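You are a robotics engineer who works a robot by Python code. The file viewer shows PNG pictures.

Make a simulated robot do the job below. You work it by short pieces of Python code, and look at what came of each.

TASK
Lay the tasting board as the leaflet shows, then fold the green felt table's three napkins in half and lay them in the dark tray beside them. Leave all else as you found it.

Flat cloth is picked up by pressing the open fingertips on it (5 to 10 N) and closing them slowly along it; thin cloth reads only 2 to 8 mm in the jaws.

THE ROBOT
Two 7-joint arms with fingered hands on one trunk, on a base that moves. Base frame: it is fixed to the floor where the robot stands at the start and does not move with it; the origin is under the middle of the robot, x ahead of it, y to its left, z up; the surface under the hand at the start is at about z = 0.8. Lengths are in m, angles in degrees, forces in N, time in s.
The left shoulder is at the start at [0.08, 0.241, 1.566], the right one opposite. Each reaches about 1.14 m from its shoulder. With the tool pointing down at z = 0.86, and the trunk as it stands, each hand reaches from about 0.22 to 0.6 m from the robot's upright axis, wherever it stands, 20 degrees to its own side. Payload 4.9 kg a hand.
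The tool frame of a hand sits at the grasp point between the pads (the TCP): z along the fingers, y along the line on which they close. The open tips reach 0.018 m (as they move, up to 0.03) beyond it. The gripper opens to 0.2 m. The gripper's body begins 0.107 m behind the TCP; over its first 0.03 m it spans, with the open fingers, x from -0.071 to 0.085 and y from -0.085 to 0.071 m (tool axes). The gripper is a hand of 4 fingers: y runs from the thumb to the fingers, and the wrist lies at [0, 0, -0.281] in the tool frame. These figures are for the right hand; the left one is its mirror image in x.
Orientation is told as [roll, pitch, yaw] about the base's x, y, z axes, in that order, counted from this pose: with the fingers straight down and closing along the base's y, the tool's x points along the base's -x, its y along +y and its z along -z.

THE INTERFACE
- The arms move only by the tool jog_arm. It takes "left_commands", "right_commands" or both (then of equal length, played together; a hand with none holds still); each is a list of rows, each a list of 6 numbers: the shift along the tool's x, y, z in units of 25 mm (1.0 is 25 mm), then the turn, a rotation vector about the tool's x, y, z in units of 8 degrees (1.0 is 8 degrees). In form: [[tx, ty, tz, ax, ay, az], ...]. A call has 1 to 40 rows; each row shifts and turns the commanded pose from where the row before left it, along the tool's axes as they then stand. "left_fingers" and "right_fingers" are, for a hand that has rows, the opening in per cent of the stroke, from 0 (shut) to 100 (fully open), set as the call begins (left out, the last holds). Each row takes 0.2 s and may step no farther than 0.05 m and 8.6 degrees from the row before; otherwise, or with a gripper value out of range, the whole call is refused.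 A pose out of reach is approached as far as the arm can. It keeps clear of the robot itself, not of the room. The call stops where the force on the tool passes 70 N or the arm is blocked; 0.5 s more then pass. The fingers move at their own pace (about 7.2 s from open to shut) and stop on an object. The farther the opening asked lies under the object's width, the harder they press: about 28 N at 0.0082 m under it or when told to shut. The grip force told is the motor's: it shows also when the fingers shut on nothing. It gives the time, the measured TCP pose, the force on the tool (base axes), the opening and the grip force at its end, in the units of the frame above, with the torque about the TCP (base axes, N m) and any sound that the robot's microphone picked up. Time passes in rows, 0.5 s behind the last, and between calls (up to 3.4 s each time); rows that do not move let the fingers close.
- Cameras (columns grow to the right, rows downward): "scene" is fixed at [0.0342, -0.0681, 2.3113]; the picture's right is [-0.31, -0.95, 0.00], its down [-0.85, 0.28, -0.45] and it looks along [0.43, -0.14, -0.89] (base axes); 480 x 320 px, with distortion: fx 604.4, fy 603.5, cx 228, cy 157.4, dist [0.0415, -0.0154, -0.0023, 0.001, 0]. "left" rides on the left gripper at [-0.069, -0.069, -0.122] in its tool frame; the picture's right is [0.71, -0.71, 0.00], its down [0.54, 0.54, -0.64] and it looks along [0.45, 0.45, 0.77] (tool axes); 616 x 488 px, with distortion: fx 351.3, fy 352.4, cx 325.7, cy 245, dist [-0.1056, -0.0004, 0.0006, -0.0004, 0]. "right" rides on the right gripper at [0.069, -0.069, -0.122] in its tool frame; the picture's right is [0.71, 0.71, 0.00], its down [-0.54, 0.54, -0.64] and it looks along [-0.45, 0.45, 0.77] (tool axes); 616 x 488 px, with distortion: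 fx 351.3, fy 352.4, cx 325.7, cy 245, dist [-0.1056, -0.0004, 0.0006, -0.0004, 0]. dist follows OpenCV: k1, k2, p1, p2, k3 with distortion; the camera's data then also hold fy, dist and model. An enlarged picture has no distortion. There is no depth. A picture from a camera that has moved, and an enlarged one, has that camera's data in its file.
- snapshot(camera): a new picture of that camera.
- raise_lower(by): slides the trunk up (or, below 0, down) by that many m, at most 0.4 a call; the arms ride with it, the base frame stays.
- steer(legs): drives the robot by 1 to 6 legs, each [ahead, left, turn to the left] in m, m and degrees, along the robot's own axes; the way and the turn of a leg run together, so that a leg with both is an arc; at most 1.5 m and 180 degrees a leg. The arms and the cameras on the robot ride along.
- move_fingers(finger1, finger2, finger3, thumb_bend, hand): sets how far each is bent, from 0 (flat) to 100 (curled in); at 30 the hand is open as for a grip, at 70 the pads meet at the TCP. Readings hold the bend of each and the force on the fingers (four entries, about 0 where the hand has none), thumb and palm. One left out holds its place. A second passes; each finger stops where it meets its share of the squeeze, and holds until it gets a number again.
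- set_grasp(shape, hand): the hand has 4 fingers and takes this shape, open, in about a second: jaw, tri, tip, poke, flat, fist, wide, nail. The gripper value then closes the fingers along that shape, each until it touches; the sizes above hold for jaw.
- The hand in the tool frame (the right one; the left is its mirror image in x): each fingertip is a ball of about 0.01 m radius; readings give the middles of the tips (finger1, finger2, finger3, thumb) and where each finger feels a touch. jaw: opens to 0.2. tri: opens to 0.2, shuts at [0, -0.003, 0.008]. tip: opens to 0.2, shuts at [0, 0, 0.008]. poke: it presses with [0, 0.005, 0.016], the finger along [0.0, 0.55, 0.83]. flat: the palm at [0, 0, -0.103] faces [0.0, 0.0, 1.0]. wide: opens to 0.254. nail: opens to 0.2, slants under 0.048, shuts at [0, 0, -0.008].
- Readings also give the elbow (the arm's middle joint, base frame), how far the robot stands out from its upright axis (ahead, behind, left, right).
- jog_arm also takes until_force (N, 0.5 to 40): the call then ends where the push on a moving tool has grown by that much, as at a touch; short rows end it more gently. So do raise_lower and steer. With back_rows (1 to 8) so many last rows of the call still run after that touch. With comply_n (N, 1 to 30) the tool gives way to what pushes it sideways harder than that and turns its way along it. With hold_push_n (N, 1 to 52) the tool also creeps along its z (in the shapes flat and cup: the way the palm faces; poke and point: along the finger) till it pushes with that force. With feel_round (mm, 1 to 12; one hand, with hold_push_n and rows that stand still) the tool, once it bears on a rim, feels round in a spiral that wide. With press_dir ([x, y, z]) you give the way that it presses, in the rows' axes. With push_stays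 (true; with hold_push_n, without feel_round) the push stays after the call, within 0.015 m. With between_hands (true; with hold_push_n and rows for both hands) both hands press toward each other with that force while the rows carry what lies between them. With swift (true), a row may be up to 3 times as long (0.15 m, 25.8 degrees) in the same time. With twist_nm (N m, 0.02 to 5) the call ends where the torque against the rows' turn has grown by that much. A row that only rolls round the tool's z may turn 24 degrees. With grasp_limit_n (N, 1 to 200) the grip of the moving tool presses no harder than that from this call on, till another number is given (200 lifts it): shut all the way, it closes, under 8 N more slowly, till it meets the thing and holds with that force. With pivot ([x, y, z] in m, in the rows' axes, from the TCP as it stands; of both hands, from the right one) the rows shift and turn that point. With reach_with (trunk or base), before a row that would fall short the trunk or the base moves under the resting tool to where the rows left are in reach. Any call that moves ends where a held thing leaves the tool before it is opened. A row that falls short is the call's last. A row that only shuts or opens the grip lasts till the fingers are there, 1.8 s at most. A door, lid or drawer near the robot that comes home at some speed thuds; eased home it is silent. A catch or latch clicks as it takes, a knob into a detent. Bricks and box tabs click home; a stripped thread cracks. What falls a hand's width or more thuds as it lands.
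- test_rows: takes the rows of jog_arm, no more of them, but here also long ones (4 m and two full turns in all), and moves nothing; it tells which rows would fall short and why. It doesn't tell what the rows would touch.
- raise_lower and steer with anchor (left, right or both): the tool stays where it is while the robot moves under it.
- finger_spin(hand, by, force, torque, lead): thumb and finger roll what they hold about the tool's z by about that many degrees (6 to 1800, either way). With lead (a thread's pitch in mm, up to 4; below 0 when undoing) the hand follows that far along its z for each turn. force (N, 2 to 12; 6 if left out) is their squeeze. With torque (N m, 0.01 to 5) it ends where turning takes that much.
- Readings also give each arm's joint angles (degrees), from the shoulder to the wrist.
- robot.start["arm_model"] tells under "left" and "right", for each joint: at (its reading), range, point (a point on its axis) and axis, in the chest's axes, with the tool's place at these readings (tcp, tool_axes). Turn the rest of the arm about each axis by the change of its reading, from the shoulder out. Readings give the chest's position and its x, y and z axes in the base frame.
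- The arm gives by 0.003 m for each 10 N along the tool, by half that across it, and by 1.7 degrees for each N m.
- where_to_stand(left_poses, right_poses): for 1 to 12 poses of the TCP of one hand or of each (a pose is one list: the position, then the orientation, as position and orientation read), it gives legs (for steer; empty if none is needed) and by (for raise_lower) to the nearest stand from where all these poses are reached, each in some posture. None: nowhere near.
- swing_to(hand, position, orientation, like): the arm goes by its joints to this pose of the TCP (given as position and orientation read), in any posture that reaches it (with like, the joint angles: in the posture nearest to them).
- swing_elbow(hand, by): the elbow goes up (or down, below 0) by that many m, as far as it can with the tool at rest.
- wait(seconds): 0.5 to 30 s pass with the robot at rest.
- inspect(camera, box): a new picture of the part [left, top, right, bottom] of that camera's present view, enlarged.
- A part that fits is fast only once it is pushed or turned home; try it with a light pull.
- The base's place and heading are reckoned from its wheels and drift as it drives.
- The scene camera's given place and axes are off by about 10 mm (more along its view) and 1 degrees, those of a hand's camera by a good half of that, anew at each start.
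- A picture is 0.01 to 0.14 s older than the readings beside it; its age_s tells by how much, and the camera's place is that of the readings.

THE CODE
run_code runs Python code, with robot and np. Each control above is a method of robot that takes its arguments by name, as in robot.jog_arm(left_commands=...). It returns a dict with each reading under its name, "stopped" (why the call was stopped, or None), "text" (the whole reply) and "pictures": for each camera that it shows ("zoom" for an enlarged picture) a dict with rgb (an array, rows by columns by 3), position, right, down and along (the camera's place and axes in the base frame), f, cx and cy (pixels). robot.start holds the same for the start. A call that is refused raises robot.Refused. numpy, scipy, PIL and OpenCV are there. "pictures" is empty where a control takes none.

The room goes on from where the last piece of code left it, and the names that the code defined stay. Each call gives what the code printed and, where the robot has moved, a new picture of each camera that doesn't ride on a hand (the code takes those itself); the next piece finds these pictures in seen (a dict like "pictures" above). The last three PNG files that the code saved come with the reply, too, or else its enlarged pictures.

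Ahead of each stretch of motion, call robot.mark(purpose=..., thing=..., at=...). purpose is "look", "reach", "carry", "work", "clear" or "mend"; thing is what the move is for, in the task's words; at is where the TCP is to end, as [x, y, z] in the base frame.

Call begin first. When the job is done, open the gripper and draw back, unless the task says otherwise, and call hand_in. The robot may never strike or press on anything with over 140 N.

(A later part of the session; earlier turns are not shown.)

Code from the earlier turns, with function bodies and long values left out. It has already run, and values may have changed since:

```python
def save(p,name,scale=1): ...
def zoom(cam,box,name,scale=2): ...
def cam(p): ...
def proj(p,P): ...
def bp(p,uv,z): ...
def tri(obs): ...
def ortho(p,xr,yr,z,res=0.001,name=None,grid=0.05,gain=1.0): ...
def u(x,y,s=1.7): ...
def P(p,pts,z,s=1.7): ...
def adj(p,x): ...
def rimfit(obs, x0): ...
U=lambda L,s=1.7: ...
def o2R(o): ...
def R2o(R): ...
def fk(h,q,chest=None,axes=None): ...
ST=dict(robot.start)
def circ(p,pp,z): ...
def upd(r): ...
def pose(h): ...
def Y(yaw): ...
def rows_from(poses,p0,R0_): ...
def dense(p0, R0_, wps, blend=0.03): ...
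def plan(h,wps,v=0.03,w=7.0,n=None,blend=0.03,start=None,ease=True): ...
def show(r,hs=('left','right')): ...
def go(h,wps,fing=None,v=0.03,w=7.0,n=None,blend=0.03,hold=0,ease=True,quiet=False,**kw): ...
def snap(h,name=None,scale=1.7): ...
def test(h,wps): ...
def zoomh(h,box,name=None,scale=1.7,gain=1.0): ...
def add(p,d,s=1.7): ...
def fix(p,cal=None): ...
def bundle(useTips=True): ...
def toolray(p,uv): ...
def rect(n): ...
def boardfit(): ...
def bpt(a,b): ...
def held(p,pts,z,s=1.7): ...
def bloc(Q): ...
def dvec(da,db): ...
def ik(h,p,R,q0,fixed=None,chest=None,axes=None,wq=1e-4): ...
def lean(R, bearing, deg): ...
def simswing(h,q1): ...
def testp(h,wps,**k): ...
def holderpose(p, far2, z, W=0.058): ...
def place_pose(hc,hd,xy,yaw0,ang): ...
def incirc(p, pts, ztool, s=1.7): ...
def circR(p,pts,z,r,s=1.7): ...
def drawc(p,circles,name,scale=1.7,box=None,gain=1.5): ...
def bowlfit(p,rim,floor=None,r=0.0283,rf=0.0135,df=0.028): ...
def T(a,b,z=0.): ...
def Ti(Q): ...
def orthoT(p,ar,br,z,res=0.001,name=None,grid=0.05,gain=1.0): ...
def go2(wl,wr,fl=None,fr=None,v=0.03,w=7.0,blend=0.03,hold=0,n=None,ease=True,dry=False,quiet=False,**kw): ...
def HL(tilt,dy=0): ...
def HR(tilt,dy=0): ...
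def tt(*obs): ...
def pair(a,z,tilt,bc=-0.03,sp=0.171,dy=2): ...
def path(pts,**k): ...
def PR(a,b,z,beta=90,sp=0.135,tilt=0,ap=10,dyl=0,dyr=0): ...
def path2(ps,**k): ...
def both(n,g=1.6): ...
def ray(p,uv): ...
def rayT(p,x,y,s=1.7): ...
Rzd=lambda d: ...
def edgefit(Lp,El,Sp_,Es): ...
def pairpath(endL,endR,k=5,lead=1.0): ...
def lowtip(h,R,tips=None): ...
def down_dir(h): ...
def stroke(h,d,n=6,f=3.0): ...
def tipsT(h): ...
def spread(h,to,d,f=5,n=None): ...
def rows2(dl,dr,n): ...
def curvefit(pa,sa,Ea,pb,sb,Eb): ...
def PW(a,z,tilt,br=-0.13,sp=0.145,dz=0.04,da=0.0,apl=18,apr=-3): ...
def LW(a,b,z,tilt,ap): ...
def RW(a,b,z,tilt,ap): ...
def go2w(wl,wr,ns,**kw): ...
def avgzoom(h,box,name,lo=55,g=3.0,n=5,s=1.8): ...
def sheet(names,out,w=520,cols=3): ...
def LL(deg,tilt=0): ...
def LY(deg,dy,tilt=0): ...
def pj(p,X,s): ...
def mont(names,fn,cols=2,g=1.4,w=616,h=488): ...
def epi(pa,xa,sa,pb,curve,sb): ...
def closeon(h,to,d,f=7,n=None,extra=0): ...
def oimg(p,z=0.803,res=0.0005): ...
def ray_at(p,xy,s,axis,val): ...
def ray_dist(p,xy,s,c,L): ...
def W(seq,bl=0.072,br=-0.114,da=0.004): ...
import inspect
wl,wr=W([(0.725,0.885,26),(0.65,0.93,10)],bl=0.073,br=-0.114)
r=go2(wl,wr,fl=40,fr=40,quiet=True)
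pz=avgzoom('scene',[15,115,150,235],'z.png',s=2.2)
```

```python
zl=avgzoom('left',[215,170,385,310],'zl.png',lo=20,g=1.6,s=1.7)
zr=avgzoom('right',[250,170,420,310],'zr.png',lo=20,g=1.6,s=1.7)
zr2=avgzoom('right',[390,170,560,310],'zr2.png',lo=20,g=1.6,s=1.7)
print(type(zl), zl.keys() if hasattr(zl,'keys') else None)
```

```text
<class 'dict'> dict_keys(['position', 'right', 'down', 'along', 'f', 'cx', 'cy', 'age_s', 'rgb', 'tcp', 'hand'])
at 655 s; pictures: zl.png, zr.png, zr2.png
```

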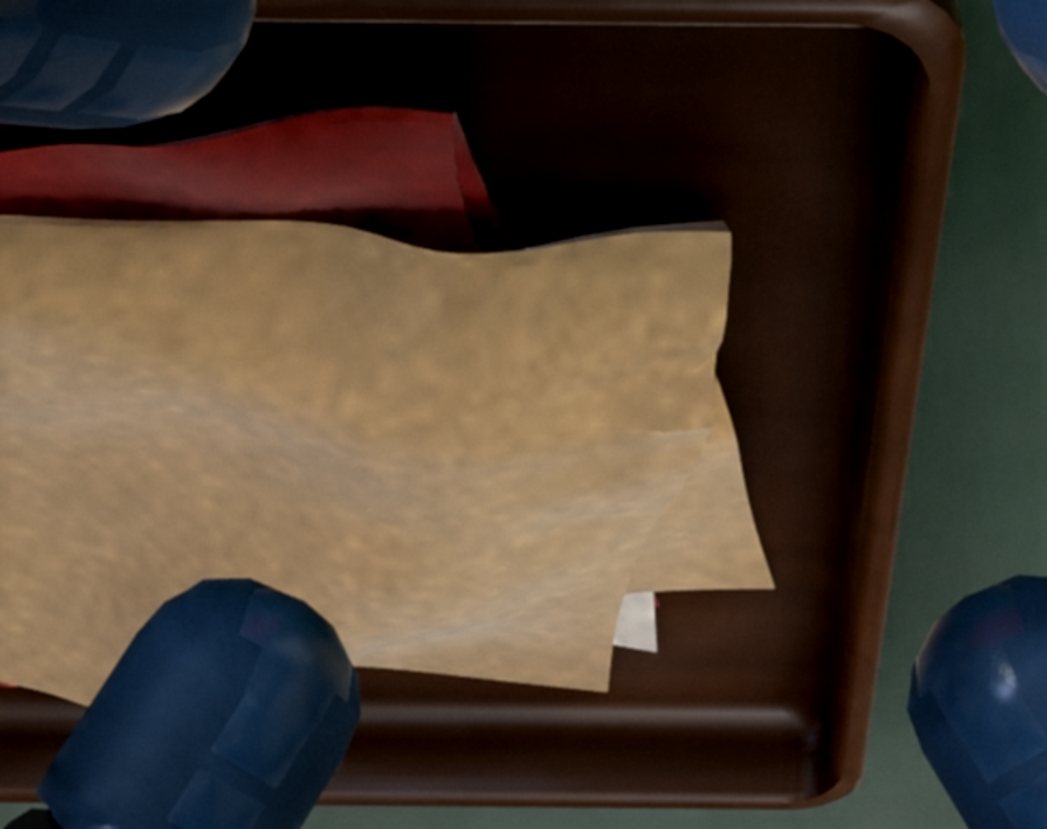

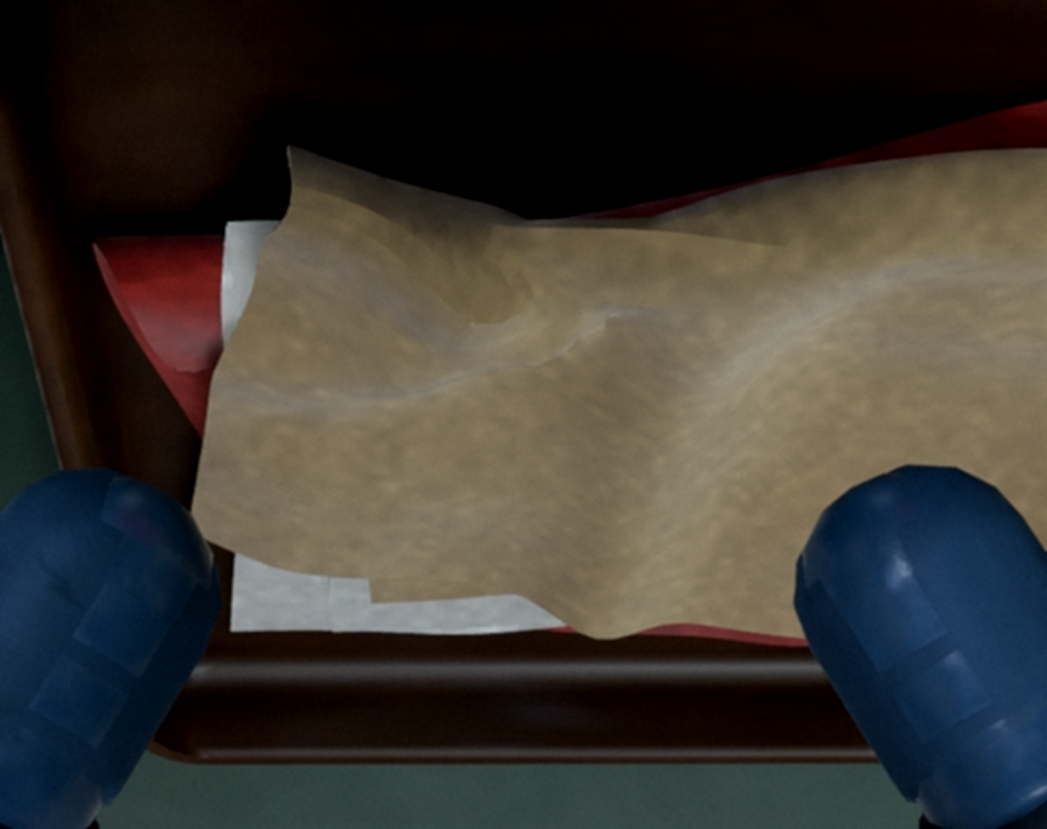

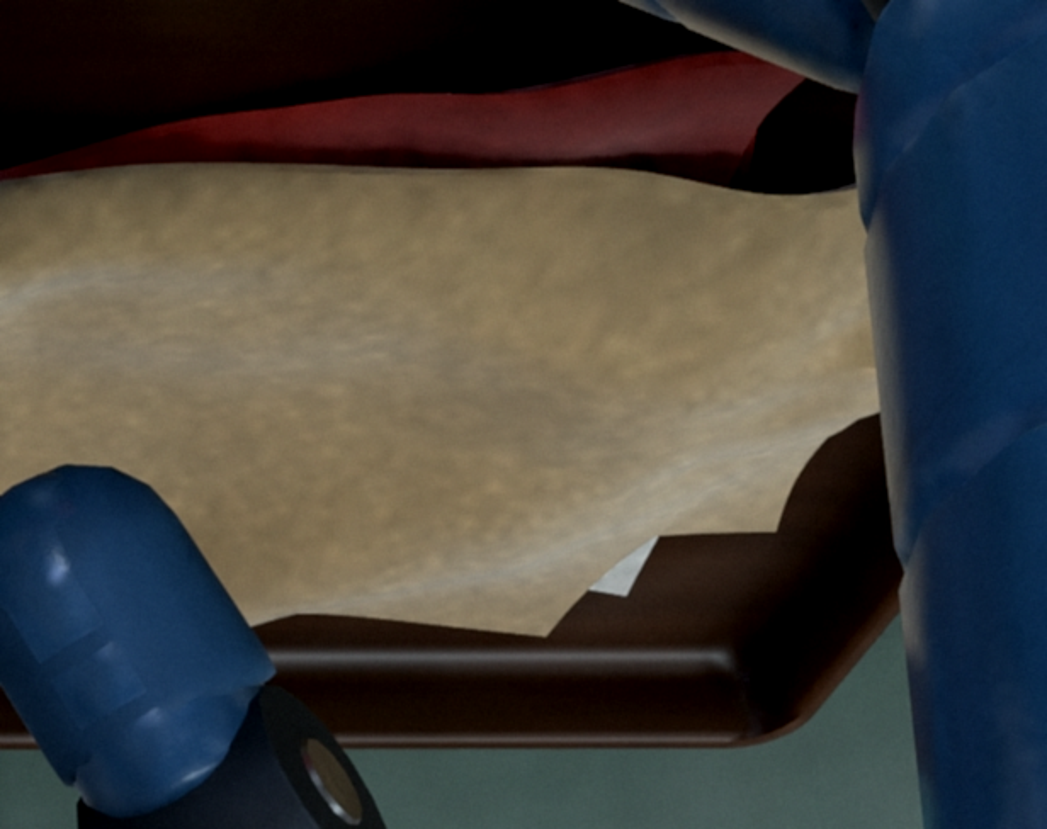

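```python
print('top left', tt((zl,(607,691),1.7),(zr2,(547,637),1.7),(pz,(215,337),2.2)))
print('top left', tt((zl,(607,691),1.7),(zr2,(547,637),1.7)))
print('low left', tt((zl,(775,588),1.7),(zr2,(777,531),1.7)))
print('white left', tt((zl,(657,652),1.7),(zr2,(627,596),1.7)))
for z in (0.81,0.815,0.82):
    print(z,'right top/low/fold', Ti(P(fix(zr),[(188,530),(372,603),(289,147),(232,631),(332,632)],z,1.7)))
    print(z,'left', Ti(P(fix(zl),[(607,691),(775,588),(730,232)],z,1.7)))
```

```text
top left (array([0.8757, 0.0707, 0.8049]), np.float64(0.0023))
top left (array([0.8735, 0.0695, 0.8063]), np.float64(0.0017))
low left (array([0.8383, 0.1006, 0.8058]), np.float64(0.0016))
white left (array([0.8575, 0.0791, 0.8075]), np.float64(0.0016))
0.81 right top/low/fold [[ 0.8394 -0.1644  0.81  ]
 [ 0.8612 -0.1318  0.81  ]
 [ 0.7478 -0.1416  0.81  ]
 [ 0.8709 -0.1588  0.81  ]
 [ 0.8709 -0.1397  0.81  ]]
0.81 left [[0.8647 0.0695 0.81  ]
 [0.83   0.0999 0.81  ]
 [0.7413 0.0873 0.81  ]]
0.815 right top/low/fold [[ 0.8329 -0.1633  0.815 ]
 [ 0.8542 -0.1315  0.815 ]
 [ 0.7434 -0.1411  0.815 ]
 [ 0.8637 -0.1578  0.815 ]
 [ 0.8636 -0.1392  0.815 ]]
0.815 left [[0.8571 0.0696 0.815 ]
 [0.8232 0.0993 0.815 ]
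 [0.7365 0.087  0.815 ]]
0.82 right top/low/fold [[ 0.8264 -0.1623  0.82  ]
 [ 0.8472 -0.1312  0.82  ]
 [ 0.7389 -0.1406  0.82  ]
 [ 0.8565 -0.1569  0.82  ]
 [ 0.8564 -0.1387  0.82  ]]
0.82 left [[0.8495 0.0697 0.82  ]
 [0.8164 0.0987 0.82  ]
 [0.7317 0.0867 0.82  ]]
at 655 s; pictures: none, as the robot has not moved
```

```python
zl2=avgzoom('left',[280,200,375,300],'zl2.png',lo=70,g=3.0,n=8,s=1.7)
zr3=avgzoom('right',[455,200,550,300],'zr3.png',lo=70,g=3.0,n=8,s=1.7)
print(zl2['rgb'].shape)
print('far floor edge',Ti(P(fix(zl),[(500,704),(790,708)],0.806,1.7)))
print('far rim',Ti(P(fix(zl),[(500,795),(790,797),(500,806)],0.821,1.7)))
print('left floor edge',Ti(P(fix(zl),[(815,700),(845,400)],0.806,1.7)))
print('left rim',Ti(P(fix(zl),[(845,700),(880,400),(870,700),(912,400)],0.821,1.7)))
```

```text
(488, 616, 3)
far floor edge [[0.8761 0.0481 0.806 ]
 [0.8757 0.106  0.806 ]]
far rim [[0.8859 0.0486 0.821 ]
 [0.8847 0.1061 0.821 ]
 [0.8901 0.0485 0.821 ]]
left floor edge [[0.8726 0.1107 0.806 ]
 [0.7828 0.1084 0.806 ]]
left rim [[0.8496 0.1138 0.821 ]
 [0.7657 0.1115 0.821 ]
 [0.8494 0.1185 0.821 ]
 [0.7656 0.1164 0.821 ]]
at 655 s; pictures: zl2.png, zr3.png
```

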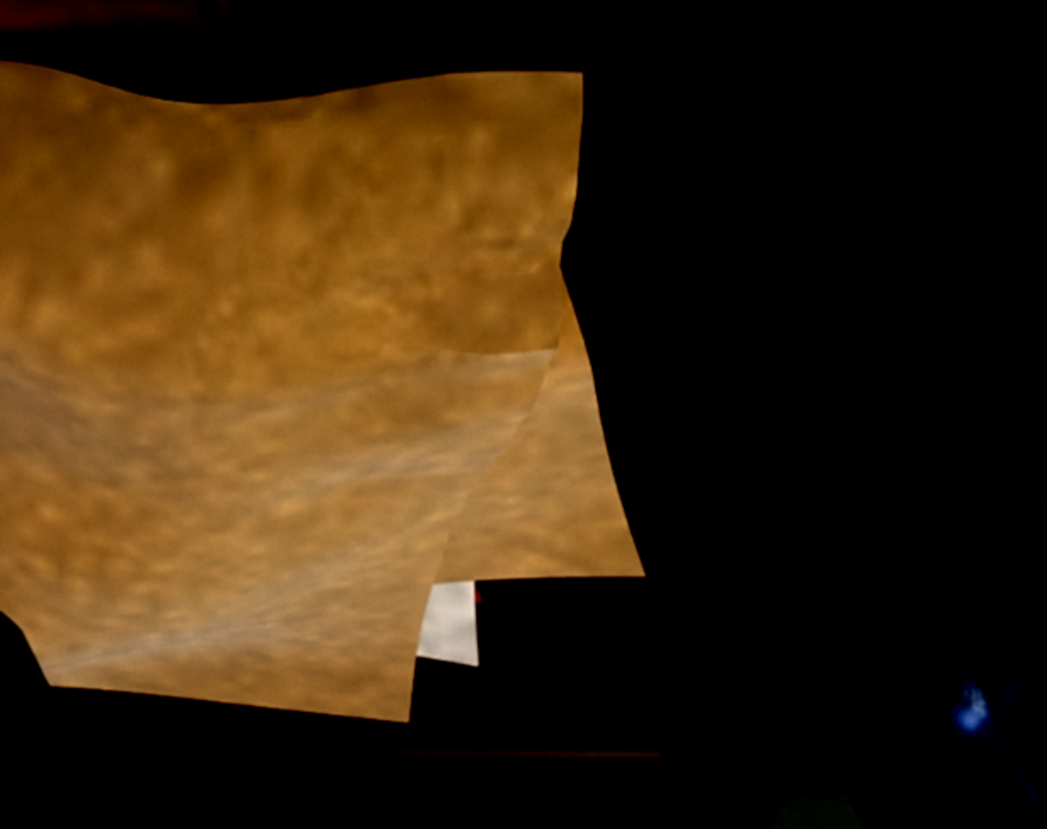

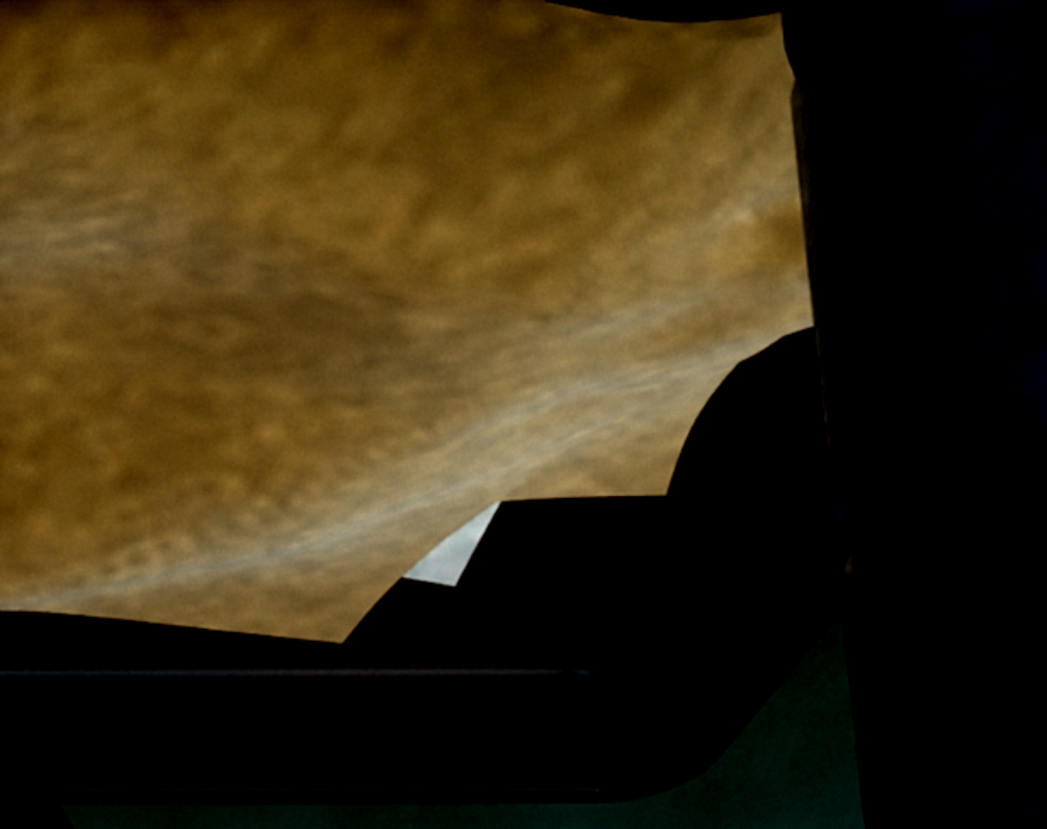

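```python
def curve3d(p1,c1,p2,c2,s=1.7):
    c2=np.array(c2,float)
    d2=np.vstack([np.linspace(c2[i],c2[i+1],25) for i in range(len(c2)-1)])
    out=[]
    for q in c1:
        best=None
        for w in d2:
            x,e=tt((p1,q,s),(p2,tuple(w),s))
            if best is None or e<best[1]: best=(x,e,w)
        out.append(best); print(q,np.round(best[0],4),round(best[1],4),np.round(best[2]))
    return out
print('top edge')
curve3d(zl2,[(409,722),(416,656),(432,583),(455,515),(490,460),(527,410)],zr3,[(343,643),(403,578),(450,540),(500,501),(600,435),(700,372),(780,335)])
print('lower edge')
curve3d(zl2,[(645,576),(622,500),(603,420),(588,350)],zr3,[(666,496),(685,440),(710,395),(740,363),(780,337),(815,326)])
print(tt((zl2,(409,722),1.7),(zr3,(343,643),1.7)),tt((zl2,(645,576),1.7),(zr3,(666,496),1.7)),tt((zl2,(478,665),1.7),(zr3,(456,586),1.7)))
```

```text
top edge
(409, 722) [0.8675 0.0696 0.8084] 0.0001 [363. 621.]
(416, 656) [0.8466 0.0705 0.8117] 0.0 [434. 553.]
(432, 583) [0.8225 0.0725 0.8173] 0.0 [538. 476.]
(455, 515) [0.8018 0.0751 0.8226] 0.0001 [646. 406.]
(490, 460) [0.7854 0.0788 0.8272] 0.0 [757. 346.]
(527, 410) [0.7857 0.083  0.8224] 0.0022 [777. 337.]
lower edge
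(645, 576) [0.8357 0.1002 0.806 ] 0.0001 [674. 473.]
(622, 500) [0.8175 0.0961 0.8075] 0.0 [711. 394.]
(603, 420) [0.7914 0.0921 0.8174] 0.001 [812. 327.]
(588, 350) [0.7866 0.0901 0.8162] 0.0051 [811. 327.]
(array([0.8738, 0.0696, 0.8061]), np.float64(0.0016)) (array([0.8386, 0.1005, 0.8057]), np.float64(0.0016)) (array([0.8573, 0.0789, 0.8075]), np.float64(0.0016))
at 655 s; pictures: none, as the robot has not moved
```

```python
names=[k for k,v in globals().items() if isinstance(v,dict) and 'rgb' in v]
print(names[-60:])
import os,glob
fs=sorted(glob.glob('*.png'),key=os.path.getmtime)
print(fs[-30:])
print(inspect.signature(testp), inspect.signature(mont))
```

```text
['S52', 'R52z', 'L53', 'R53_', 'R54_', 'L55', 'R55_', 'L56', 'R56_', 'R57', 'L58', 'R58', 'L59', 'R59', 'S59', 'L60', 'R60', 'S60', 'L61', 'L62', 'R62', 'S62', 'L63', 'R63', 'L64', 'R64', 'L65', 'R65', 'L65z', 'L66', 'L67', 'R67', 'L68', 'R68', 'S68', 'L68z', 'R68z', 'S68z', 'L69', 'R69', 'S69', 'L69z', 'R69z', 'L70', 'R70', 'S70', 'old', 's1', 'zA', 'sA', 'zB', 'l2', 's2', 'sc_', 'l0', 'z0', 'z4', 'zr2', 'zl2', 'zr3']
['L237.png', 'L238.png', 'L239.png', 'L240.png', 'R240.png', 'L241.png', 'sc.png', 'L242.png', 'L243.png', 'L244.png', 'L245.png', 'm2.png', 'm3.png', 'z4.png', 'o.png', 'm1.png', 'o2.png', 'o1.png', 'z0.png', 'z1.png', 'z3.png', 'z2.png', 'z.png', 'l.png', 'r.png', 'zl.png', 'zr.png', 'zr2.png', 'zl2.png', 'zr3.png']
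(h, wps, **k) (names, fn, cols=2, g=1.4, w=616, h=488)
at 655 s; pictures: none, as the robot has not moved
```

```python
print(fs[-60:-28])
mont(['L236.png','L237.png','L238.png','L239.png','L240.png','R240.png'] if os.path.exists('L236.png') else ['L237.png','L238.png','L239.png','L240.png'],'mm.png')
```

```text
['L214.png', 'L213.png', 'L215.png', 'R215.png', 'L216.png', 'R216.png', 'L217.png', 'R217.png', 'L218.png', 'L219.png', 'R219.png', 'L220.png', 'L221.png', 'L222.png', 'L223.png', 'L224.png', 'c1.png', 'c2.png', 'L225.png', 'L226.png', 'L227.png', 'L228.png', 'L229.png', 'L230.png', 'L231.png', 'L232.png', 'L233.png', 'L234.png', 'L235.png', 'L236.png', 'L237.png', 'L238.png']
Traceback (most recent call last):
  File "code336", line 2, in <module>
    mont(['L236.png','L237.png','L238.png','L239.png','L240.png','R240.png'] if os.path.exists('L236.png') else ['L237.png','L238.png','L239.png','L240.png'],'mm.png')
    ~~~~^^^^^^^^^^^^^^^^^^^^^^^^^^^^^^^^^^^^^^^^^^^^^^^^^^^^^^^^^^^^^^^^^^^^^^^^^^^^^^^^^^^^^^^^^^^^^^^^^^^^^^^^^^^^^^^^^^^^^^^^^^^^^^^^^^^^^^^^^^^^^^^^^^^^^^^^^^^^^^^
  File "code263", line 4, in mont
    p=globals()[nme] if isinstance(nme,str) else nme
      ~~~~~~~~~^^^^^
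KeyError: 'L236.png'
at 655 s; pictures: none, as the robot has not moved
```

```python
from PIL import Image
def fmont(fl,fn,cols=2,w=700):
    ims=[Image.open(f).convert('RGB') for f in fl]
    ims=[i.resize((w,int(w*i.size[1]/i.size[0]))) for i in ims]
    h=max(i.size[1] for i in ims); rows=(len(ims)+cols-1)//cols
    M=Image.new('RGB',(w*cols,h*rows))
    for k,i in enumerate(ims): M.paste(i,((k%cols)*w,(k//cols)*h))
    M.save(fn)
fmont(['L237.png','L239.png','L240.png','L241.png'],'mm.png')
fmont(['sc.png','L242.png','L243.png','L245.png'],'mm2.png')
fmont(['z4.png','z0.png','o.png','o1.png'],'mm3.png')
```

```text
at 655 s; pictures: mm.png, mm2.png, mm3.png
```

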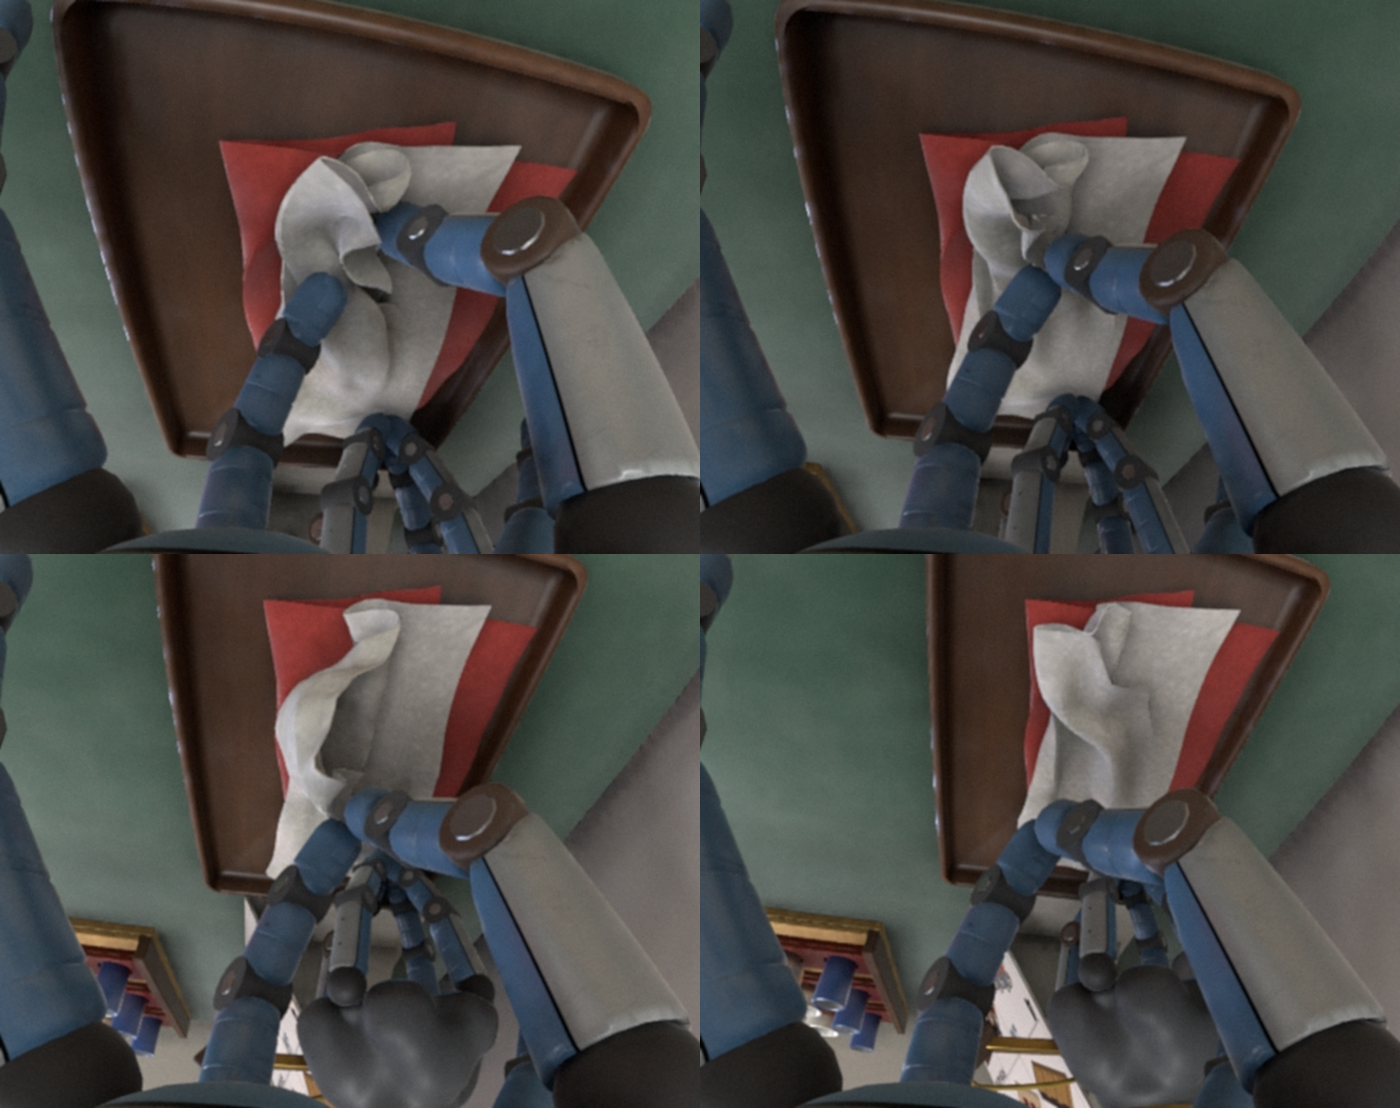

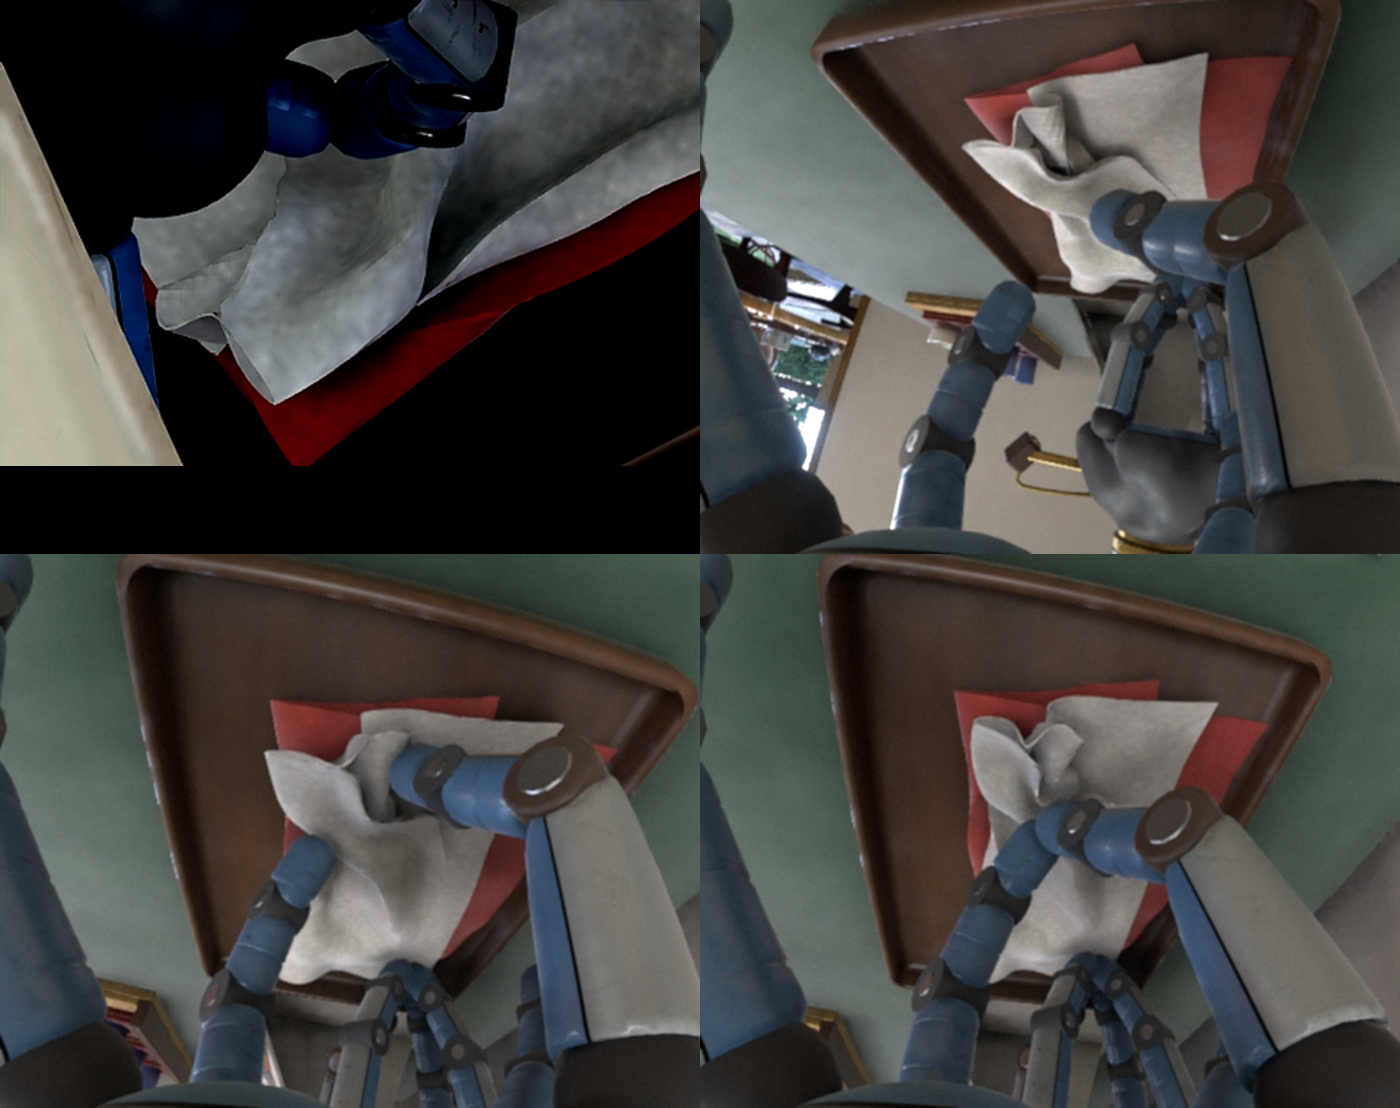

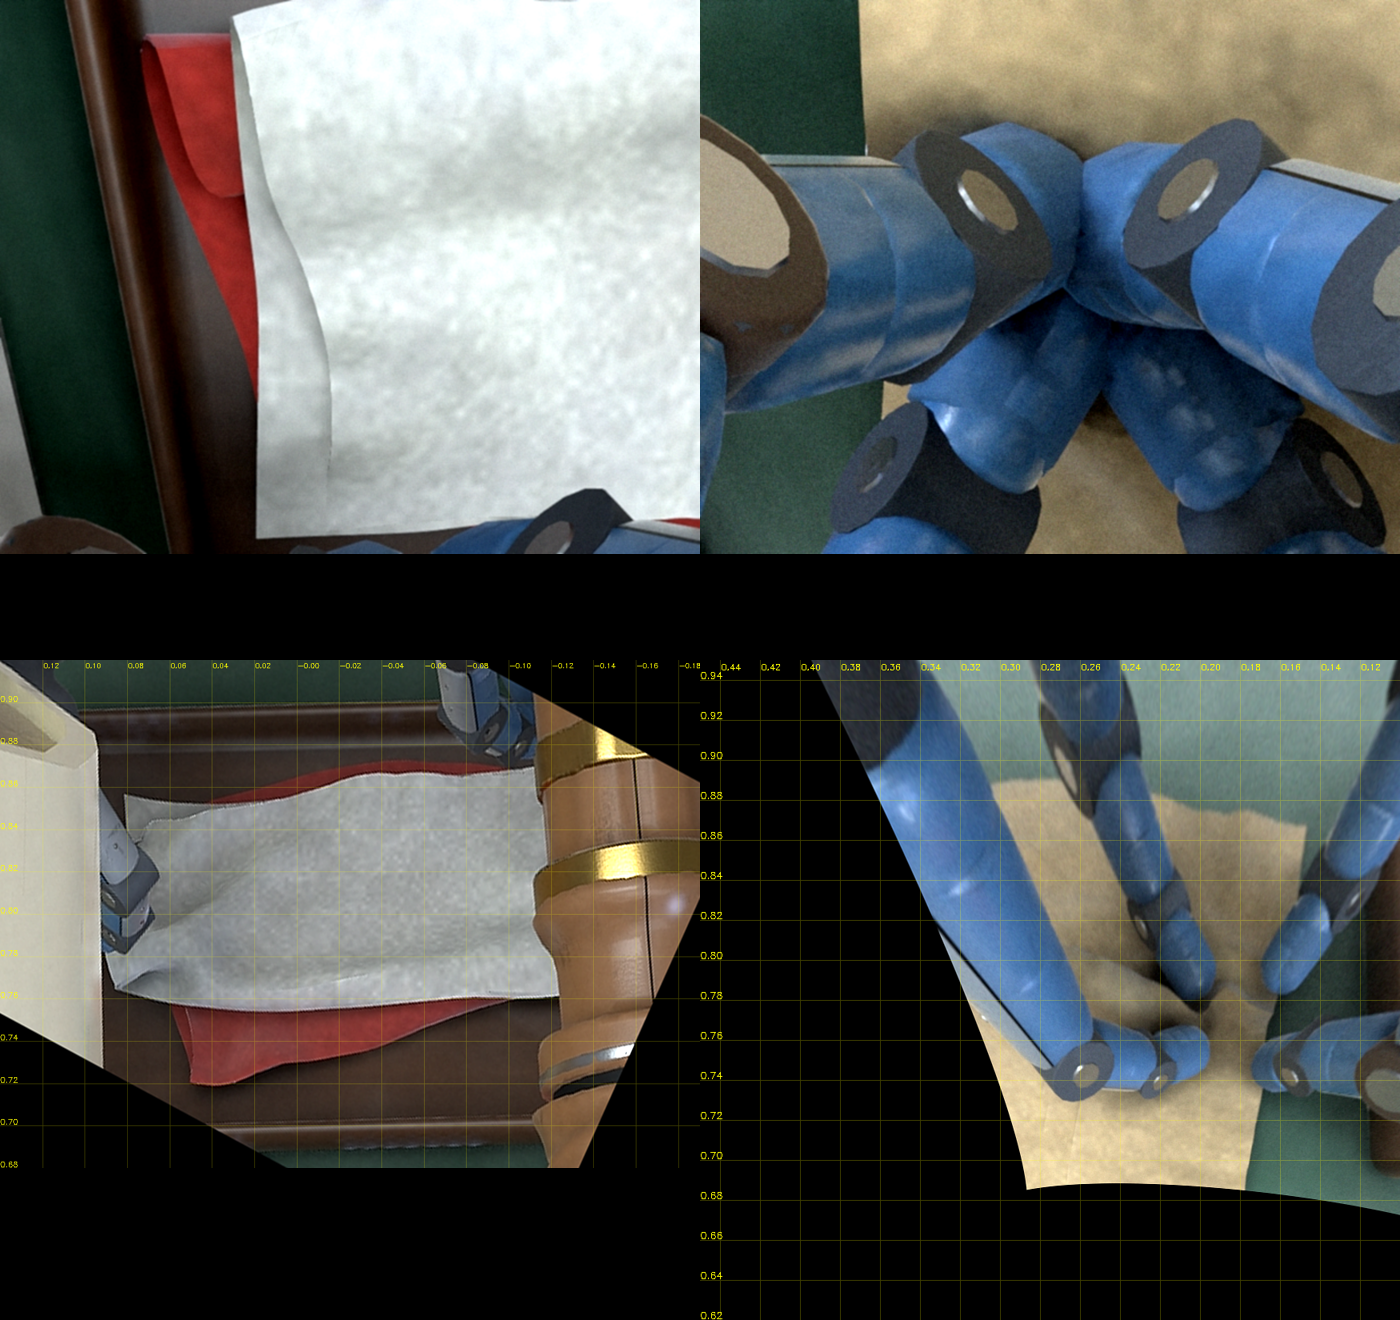

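```python
for tilt in (0,8,15):
    wps=[(T(0.83,0.061,0.89),HL(tilt,0)),(T(0.866,0.061,0.826),HL(tilt,0)),(T(0.866,0.092,0.826),HL(tilt,0))]
    print(tilt, testp('left',wps))
```

```text
0 every row is in reach
8 every row is in reach
15 every row is in reach
at 655 s; pictures: scene
```

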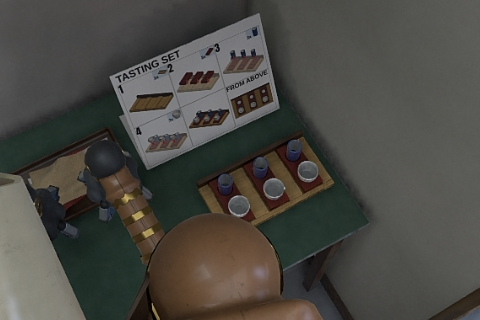

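```python
robot.mark(purpose='reach',thing='tan napkin',at=list(map(float,T(0.866,0.061,0.826))))
r=robot.set_grasp(shape='poke',hand='left'); upd(r)
print(r['text'][:1500])
print(tipsT('left'), Ti(pose('left')[0]))
```

```text
t: 656.8
left_position: [0.6263, 0.1865, 0.9308]
left_orientation: [7.6, 6.9, -123.0]
left_ft_force: [2.0, 0.2, -0.5]
left_ft_torque: [0.11, 0.51, -0.03]
left_width: 0.0
left_gripper_force: 0.0
left_shape: poke
left_bend: [75.0, 75.0, 75.0, 84.0]
left_finger forces: [0.0, 0.1, 0.0, 0.1, 0.0, 0.0]
left_fingertips: [[-0.0319, 0.0009, -0.0349], [-0.0003, 0.0319, -0.0367], [0.0312, -0.0001, -0.0348], [-0.0001, 0.0042, 0.005]]
left_joint angles: [-18.7, 7.0, -14.8, 104.3, -3.8, -102.2, -11.1]
left_elbow: [0.207, 0.34, 1.099]
right_position: [0.6642, 0.0035, 0.9309]
right_orientation: [6.9, -7.5, -34.2]
right_ft_force: [-0.2, 0.9, -2.2]
right_ft_torque: [-0.22, -0.09, -0.12]
right_width: 0.079
right_gripper_force: 0.1
right_shape: jaw
right_bend: [54.0, 54.0, 54.0, 54.0]
right_finger forces: [0.1, 0.0, 0.1, 0.1, 0.1, 0.1]
right_fingertips: [[0.0501, 0.0006, 0.0077], [0.0, 0.0496, 0.0083], [-0.0498, 0.0004, 0.0081], [0.0002, -0.0498, 0.0077]]
right_joint angles: [5.0, -1.9, -9.0, 114.3, -1.3, -102.1, -42.5]
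right_elbow: [0.226, -0.101, 1.089]
trunk travel left (down, up): [-0.556, 0.284]
robot x, y, heading: [0.0781, 0.113, 10.3]
stands out: [0.63, 0.3, 0.34, 0.33]
chest position: [0.0839, 0.1135, 1.5376]
chest axes: [[0.9843, 0.1765, -0.0028], [-0.1765, 0.9843, 0.0006], [0.0029, -0.0001, 1.0]]
[[0.6222 0.0491 0.9614]
 [0.6654 0.0505 0.9711]
 [0.6644 0.0954 0.9688]
 [0.6532 0.0697 0.9264]] [[0.6494 0.0726 0.9308]]
at 657 s; pictures: scene
```

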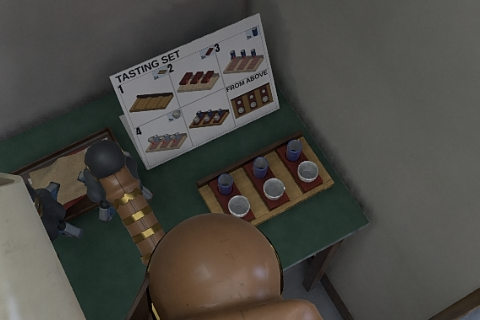

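```python
Rp=HL(0,0); off=np.array([0,0.0042,0.005])
def PK(a,b,z,R=None):
    R=Rp if R is None else R
    return (T(a,b,z)-R@off,R)
r=go('left',[PK(0.83,0.061,0.90),PK(0.866,0.061,0.835)],quiet=True)
print(r['stopped'], tipsT('left'), r['left_ft_force'])
pl=snap('left','l.png'); pr=snap('right','r.png')
zl=avgzoom('left',[240,170,410,310],'zl.png',lo=20,g=1.8,s=1.7)
```

```text
None [[0.8394 0.0395 0.8783]
 [0.8881 0.0404 0.8774]
 [0.8882 0.0877 0.8771]
 [0.8631 0.0628 0.831 ]] [0.4, 0.0, 0.7]
at 660 s; pictures: scene, l.png, r.png, zl.png
```

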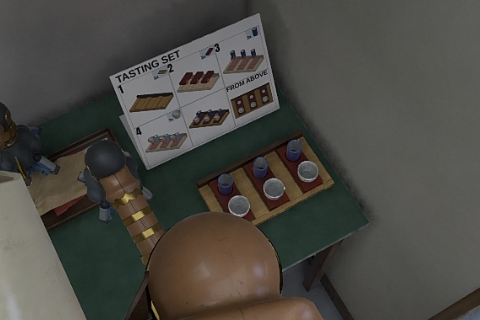

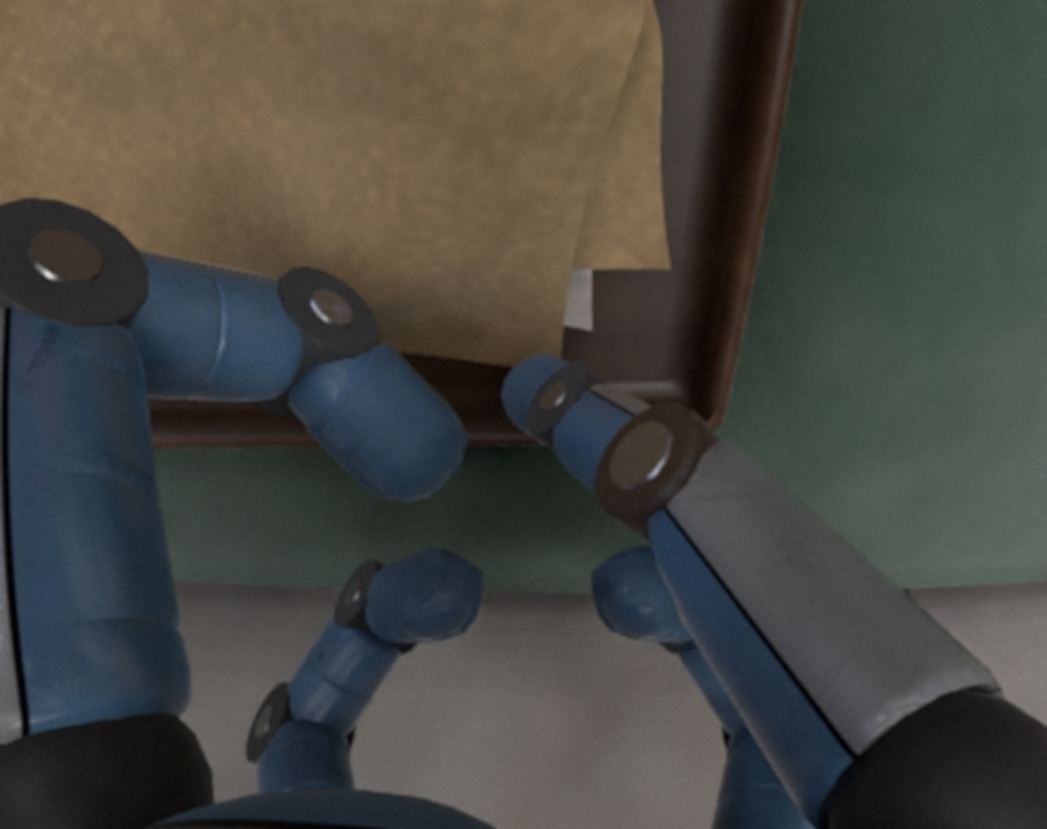

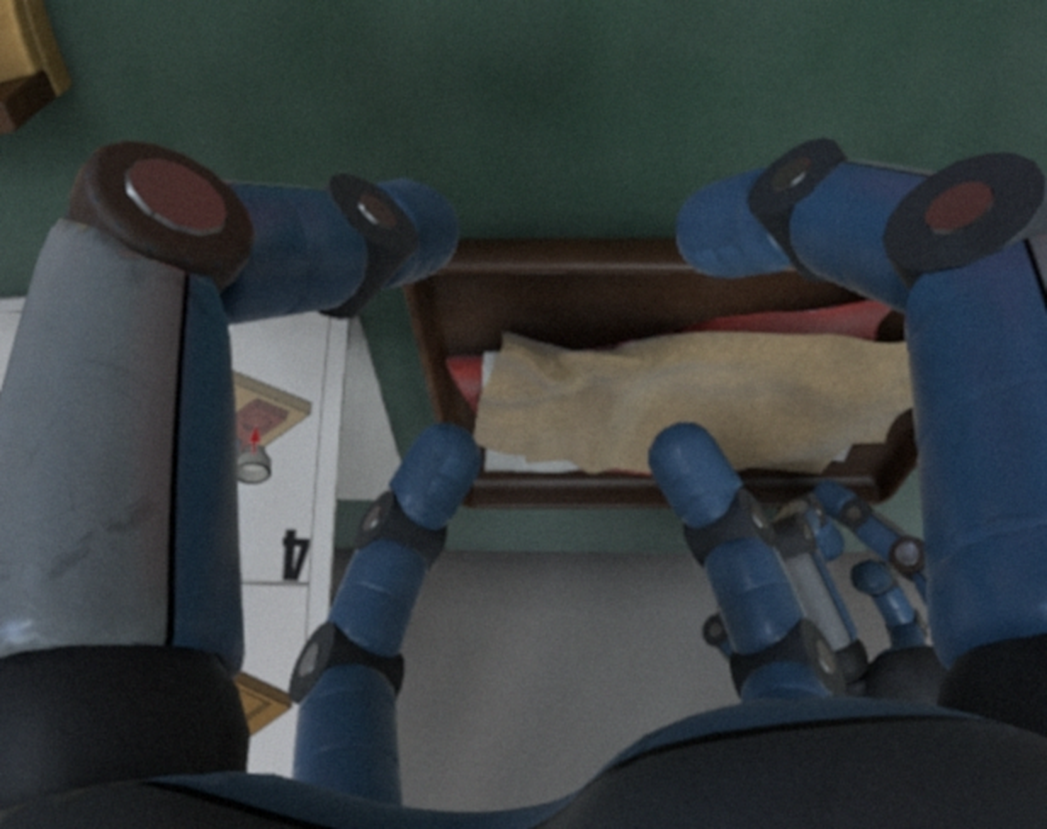

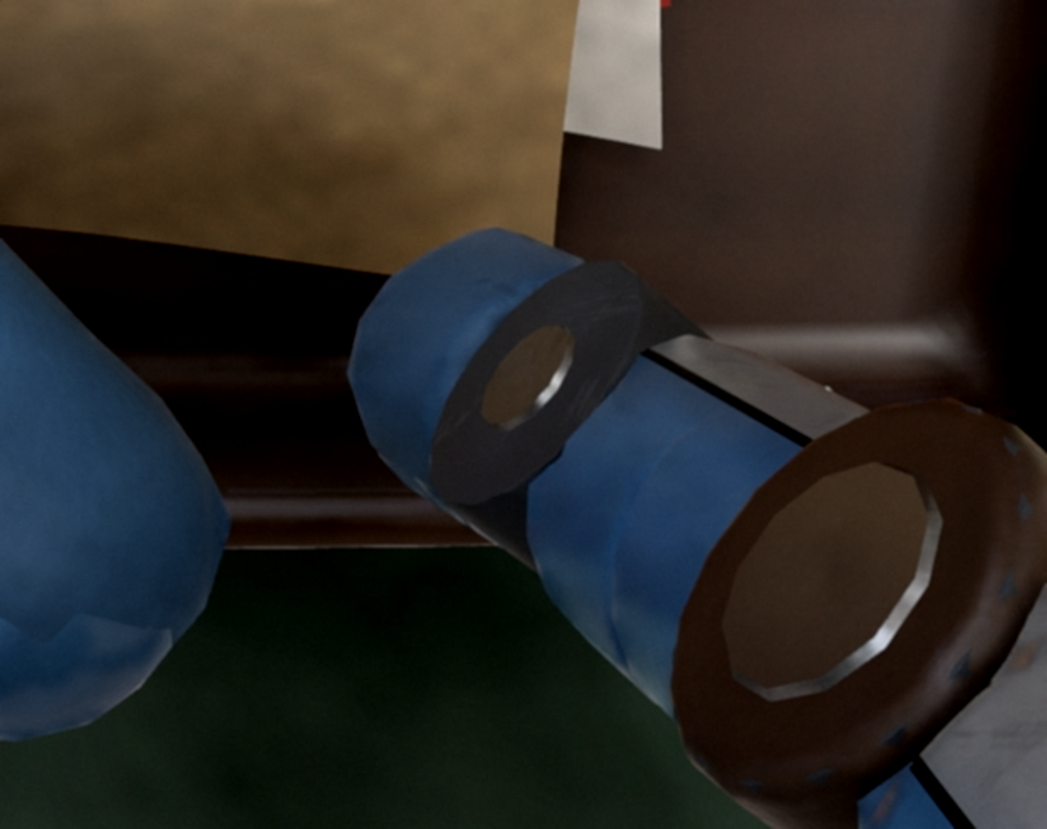

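```python
print(ST.get('left_fingertips') if isinstance(ST,dict) else None)
print('tan far edge',Ti(P(fix(zl),[(5,225),(200,245),(385,273)],0.8065,1.7)))
print('tan left edge',Ti(P(fix(zl),[(555,243),(565,131)],0.807,1.7)))
print('white',Ti(P(fix(zl),[(662,149),(565,131)],0.8075,1.7)))
print('fillet',Ti(P(fix(zl),[(800,335),(950,330)],0.807,1.7)))
print('rim',Ti(P(fix(zl),[(300,492),(300,547)],0.82,1.7)))
```

```text
[[-0.0343, -0.0003, -0.0392], [0.0008, 0.0335, -0.0384], [0.0343, 0.0001, -0.0382], [-0.0009, 0.0, 0.008]]
tan far edge [[0.8643 0.0219 0.8065]
 [0.8664 0.0389 0.8065]
 [0.8693 0.0552 0.8065]]
tan left edge [[0.8657 0.0704 0.807 ]
 [0.8543 0.071  0.807 ]]
white [[0.8558 0.0793 0.8075]
 [0.854  0.071  0.8075]]
fillet [[0.8758 0.093  0.807 ]
 [0.8751 0.1067 0.807 ]]
rim [[0.8837 0.0477 0.82  ]
 [0.8903 0.0473 0.82  ]]
at 660 s; pictures: none, as the robot has not moved
```

```python
off=np.array([-0.0009,0,0.008])
r=go('left',[PK(0.8643,0.0620,0.826),PK(0.8643,0.0620,0.812)],n=8,until_force=5,quiet=True,blend=0.002,ease=False)
print(r['stopped'], tipsT('left'), r['left_ft_force'], r['left_finger forces'], ST['left_fingertips'])
pl=snap('left','l.png')
zl=avgzoom('left',[240,150,410,290],'zl.png',lo=20,g=1.8,s=1.7)
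```

```text
stopped in row 8 (left hand): the force on the tool changed by as much as was asked; the commanded pose now lies on the row's line, as far along as the tool got [[0.8414 0.038  0.8634]
 [0.8901 0.039  0.8625]
 [0.8901 0.0863 0.8622]
 [0.8662 0.0617 0.8158]] [0.2, 1.2, 1.5] [0.0, 0.0, 0.1, 0.0, 0.0, 0.0] [[-0.0343, -0.0003, -0.0392], [0.0008, 0.0335, -0.0384], [0.0343, 0.0001, -0.0382], [0.0001, 0.0005, 0.0083]]
at 662 s; pictures: scene, l.png, zl.png
```

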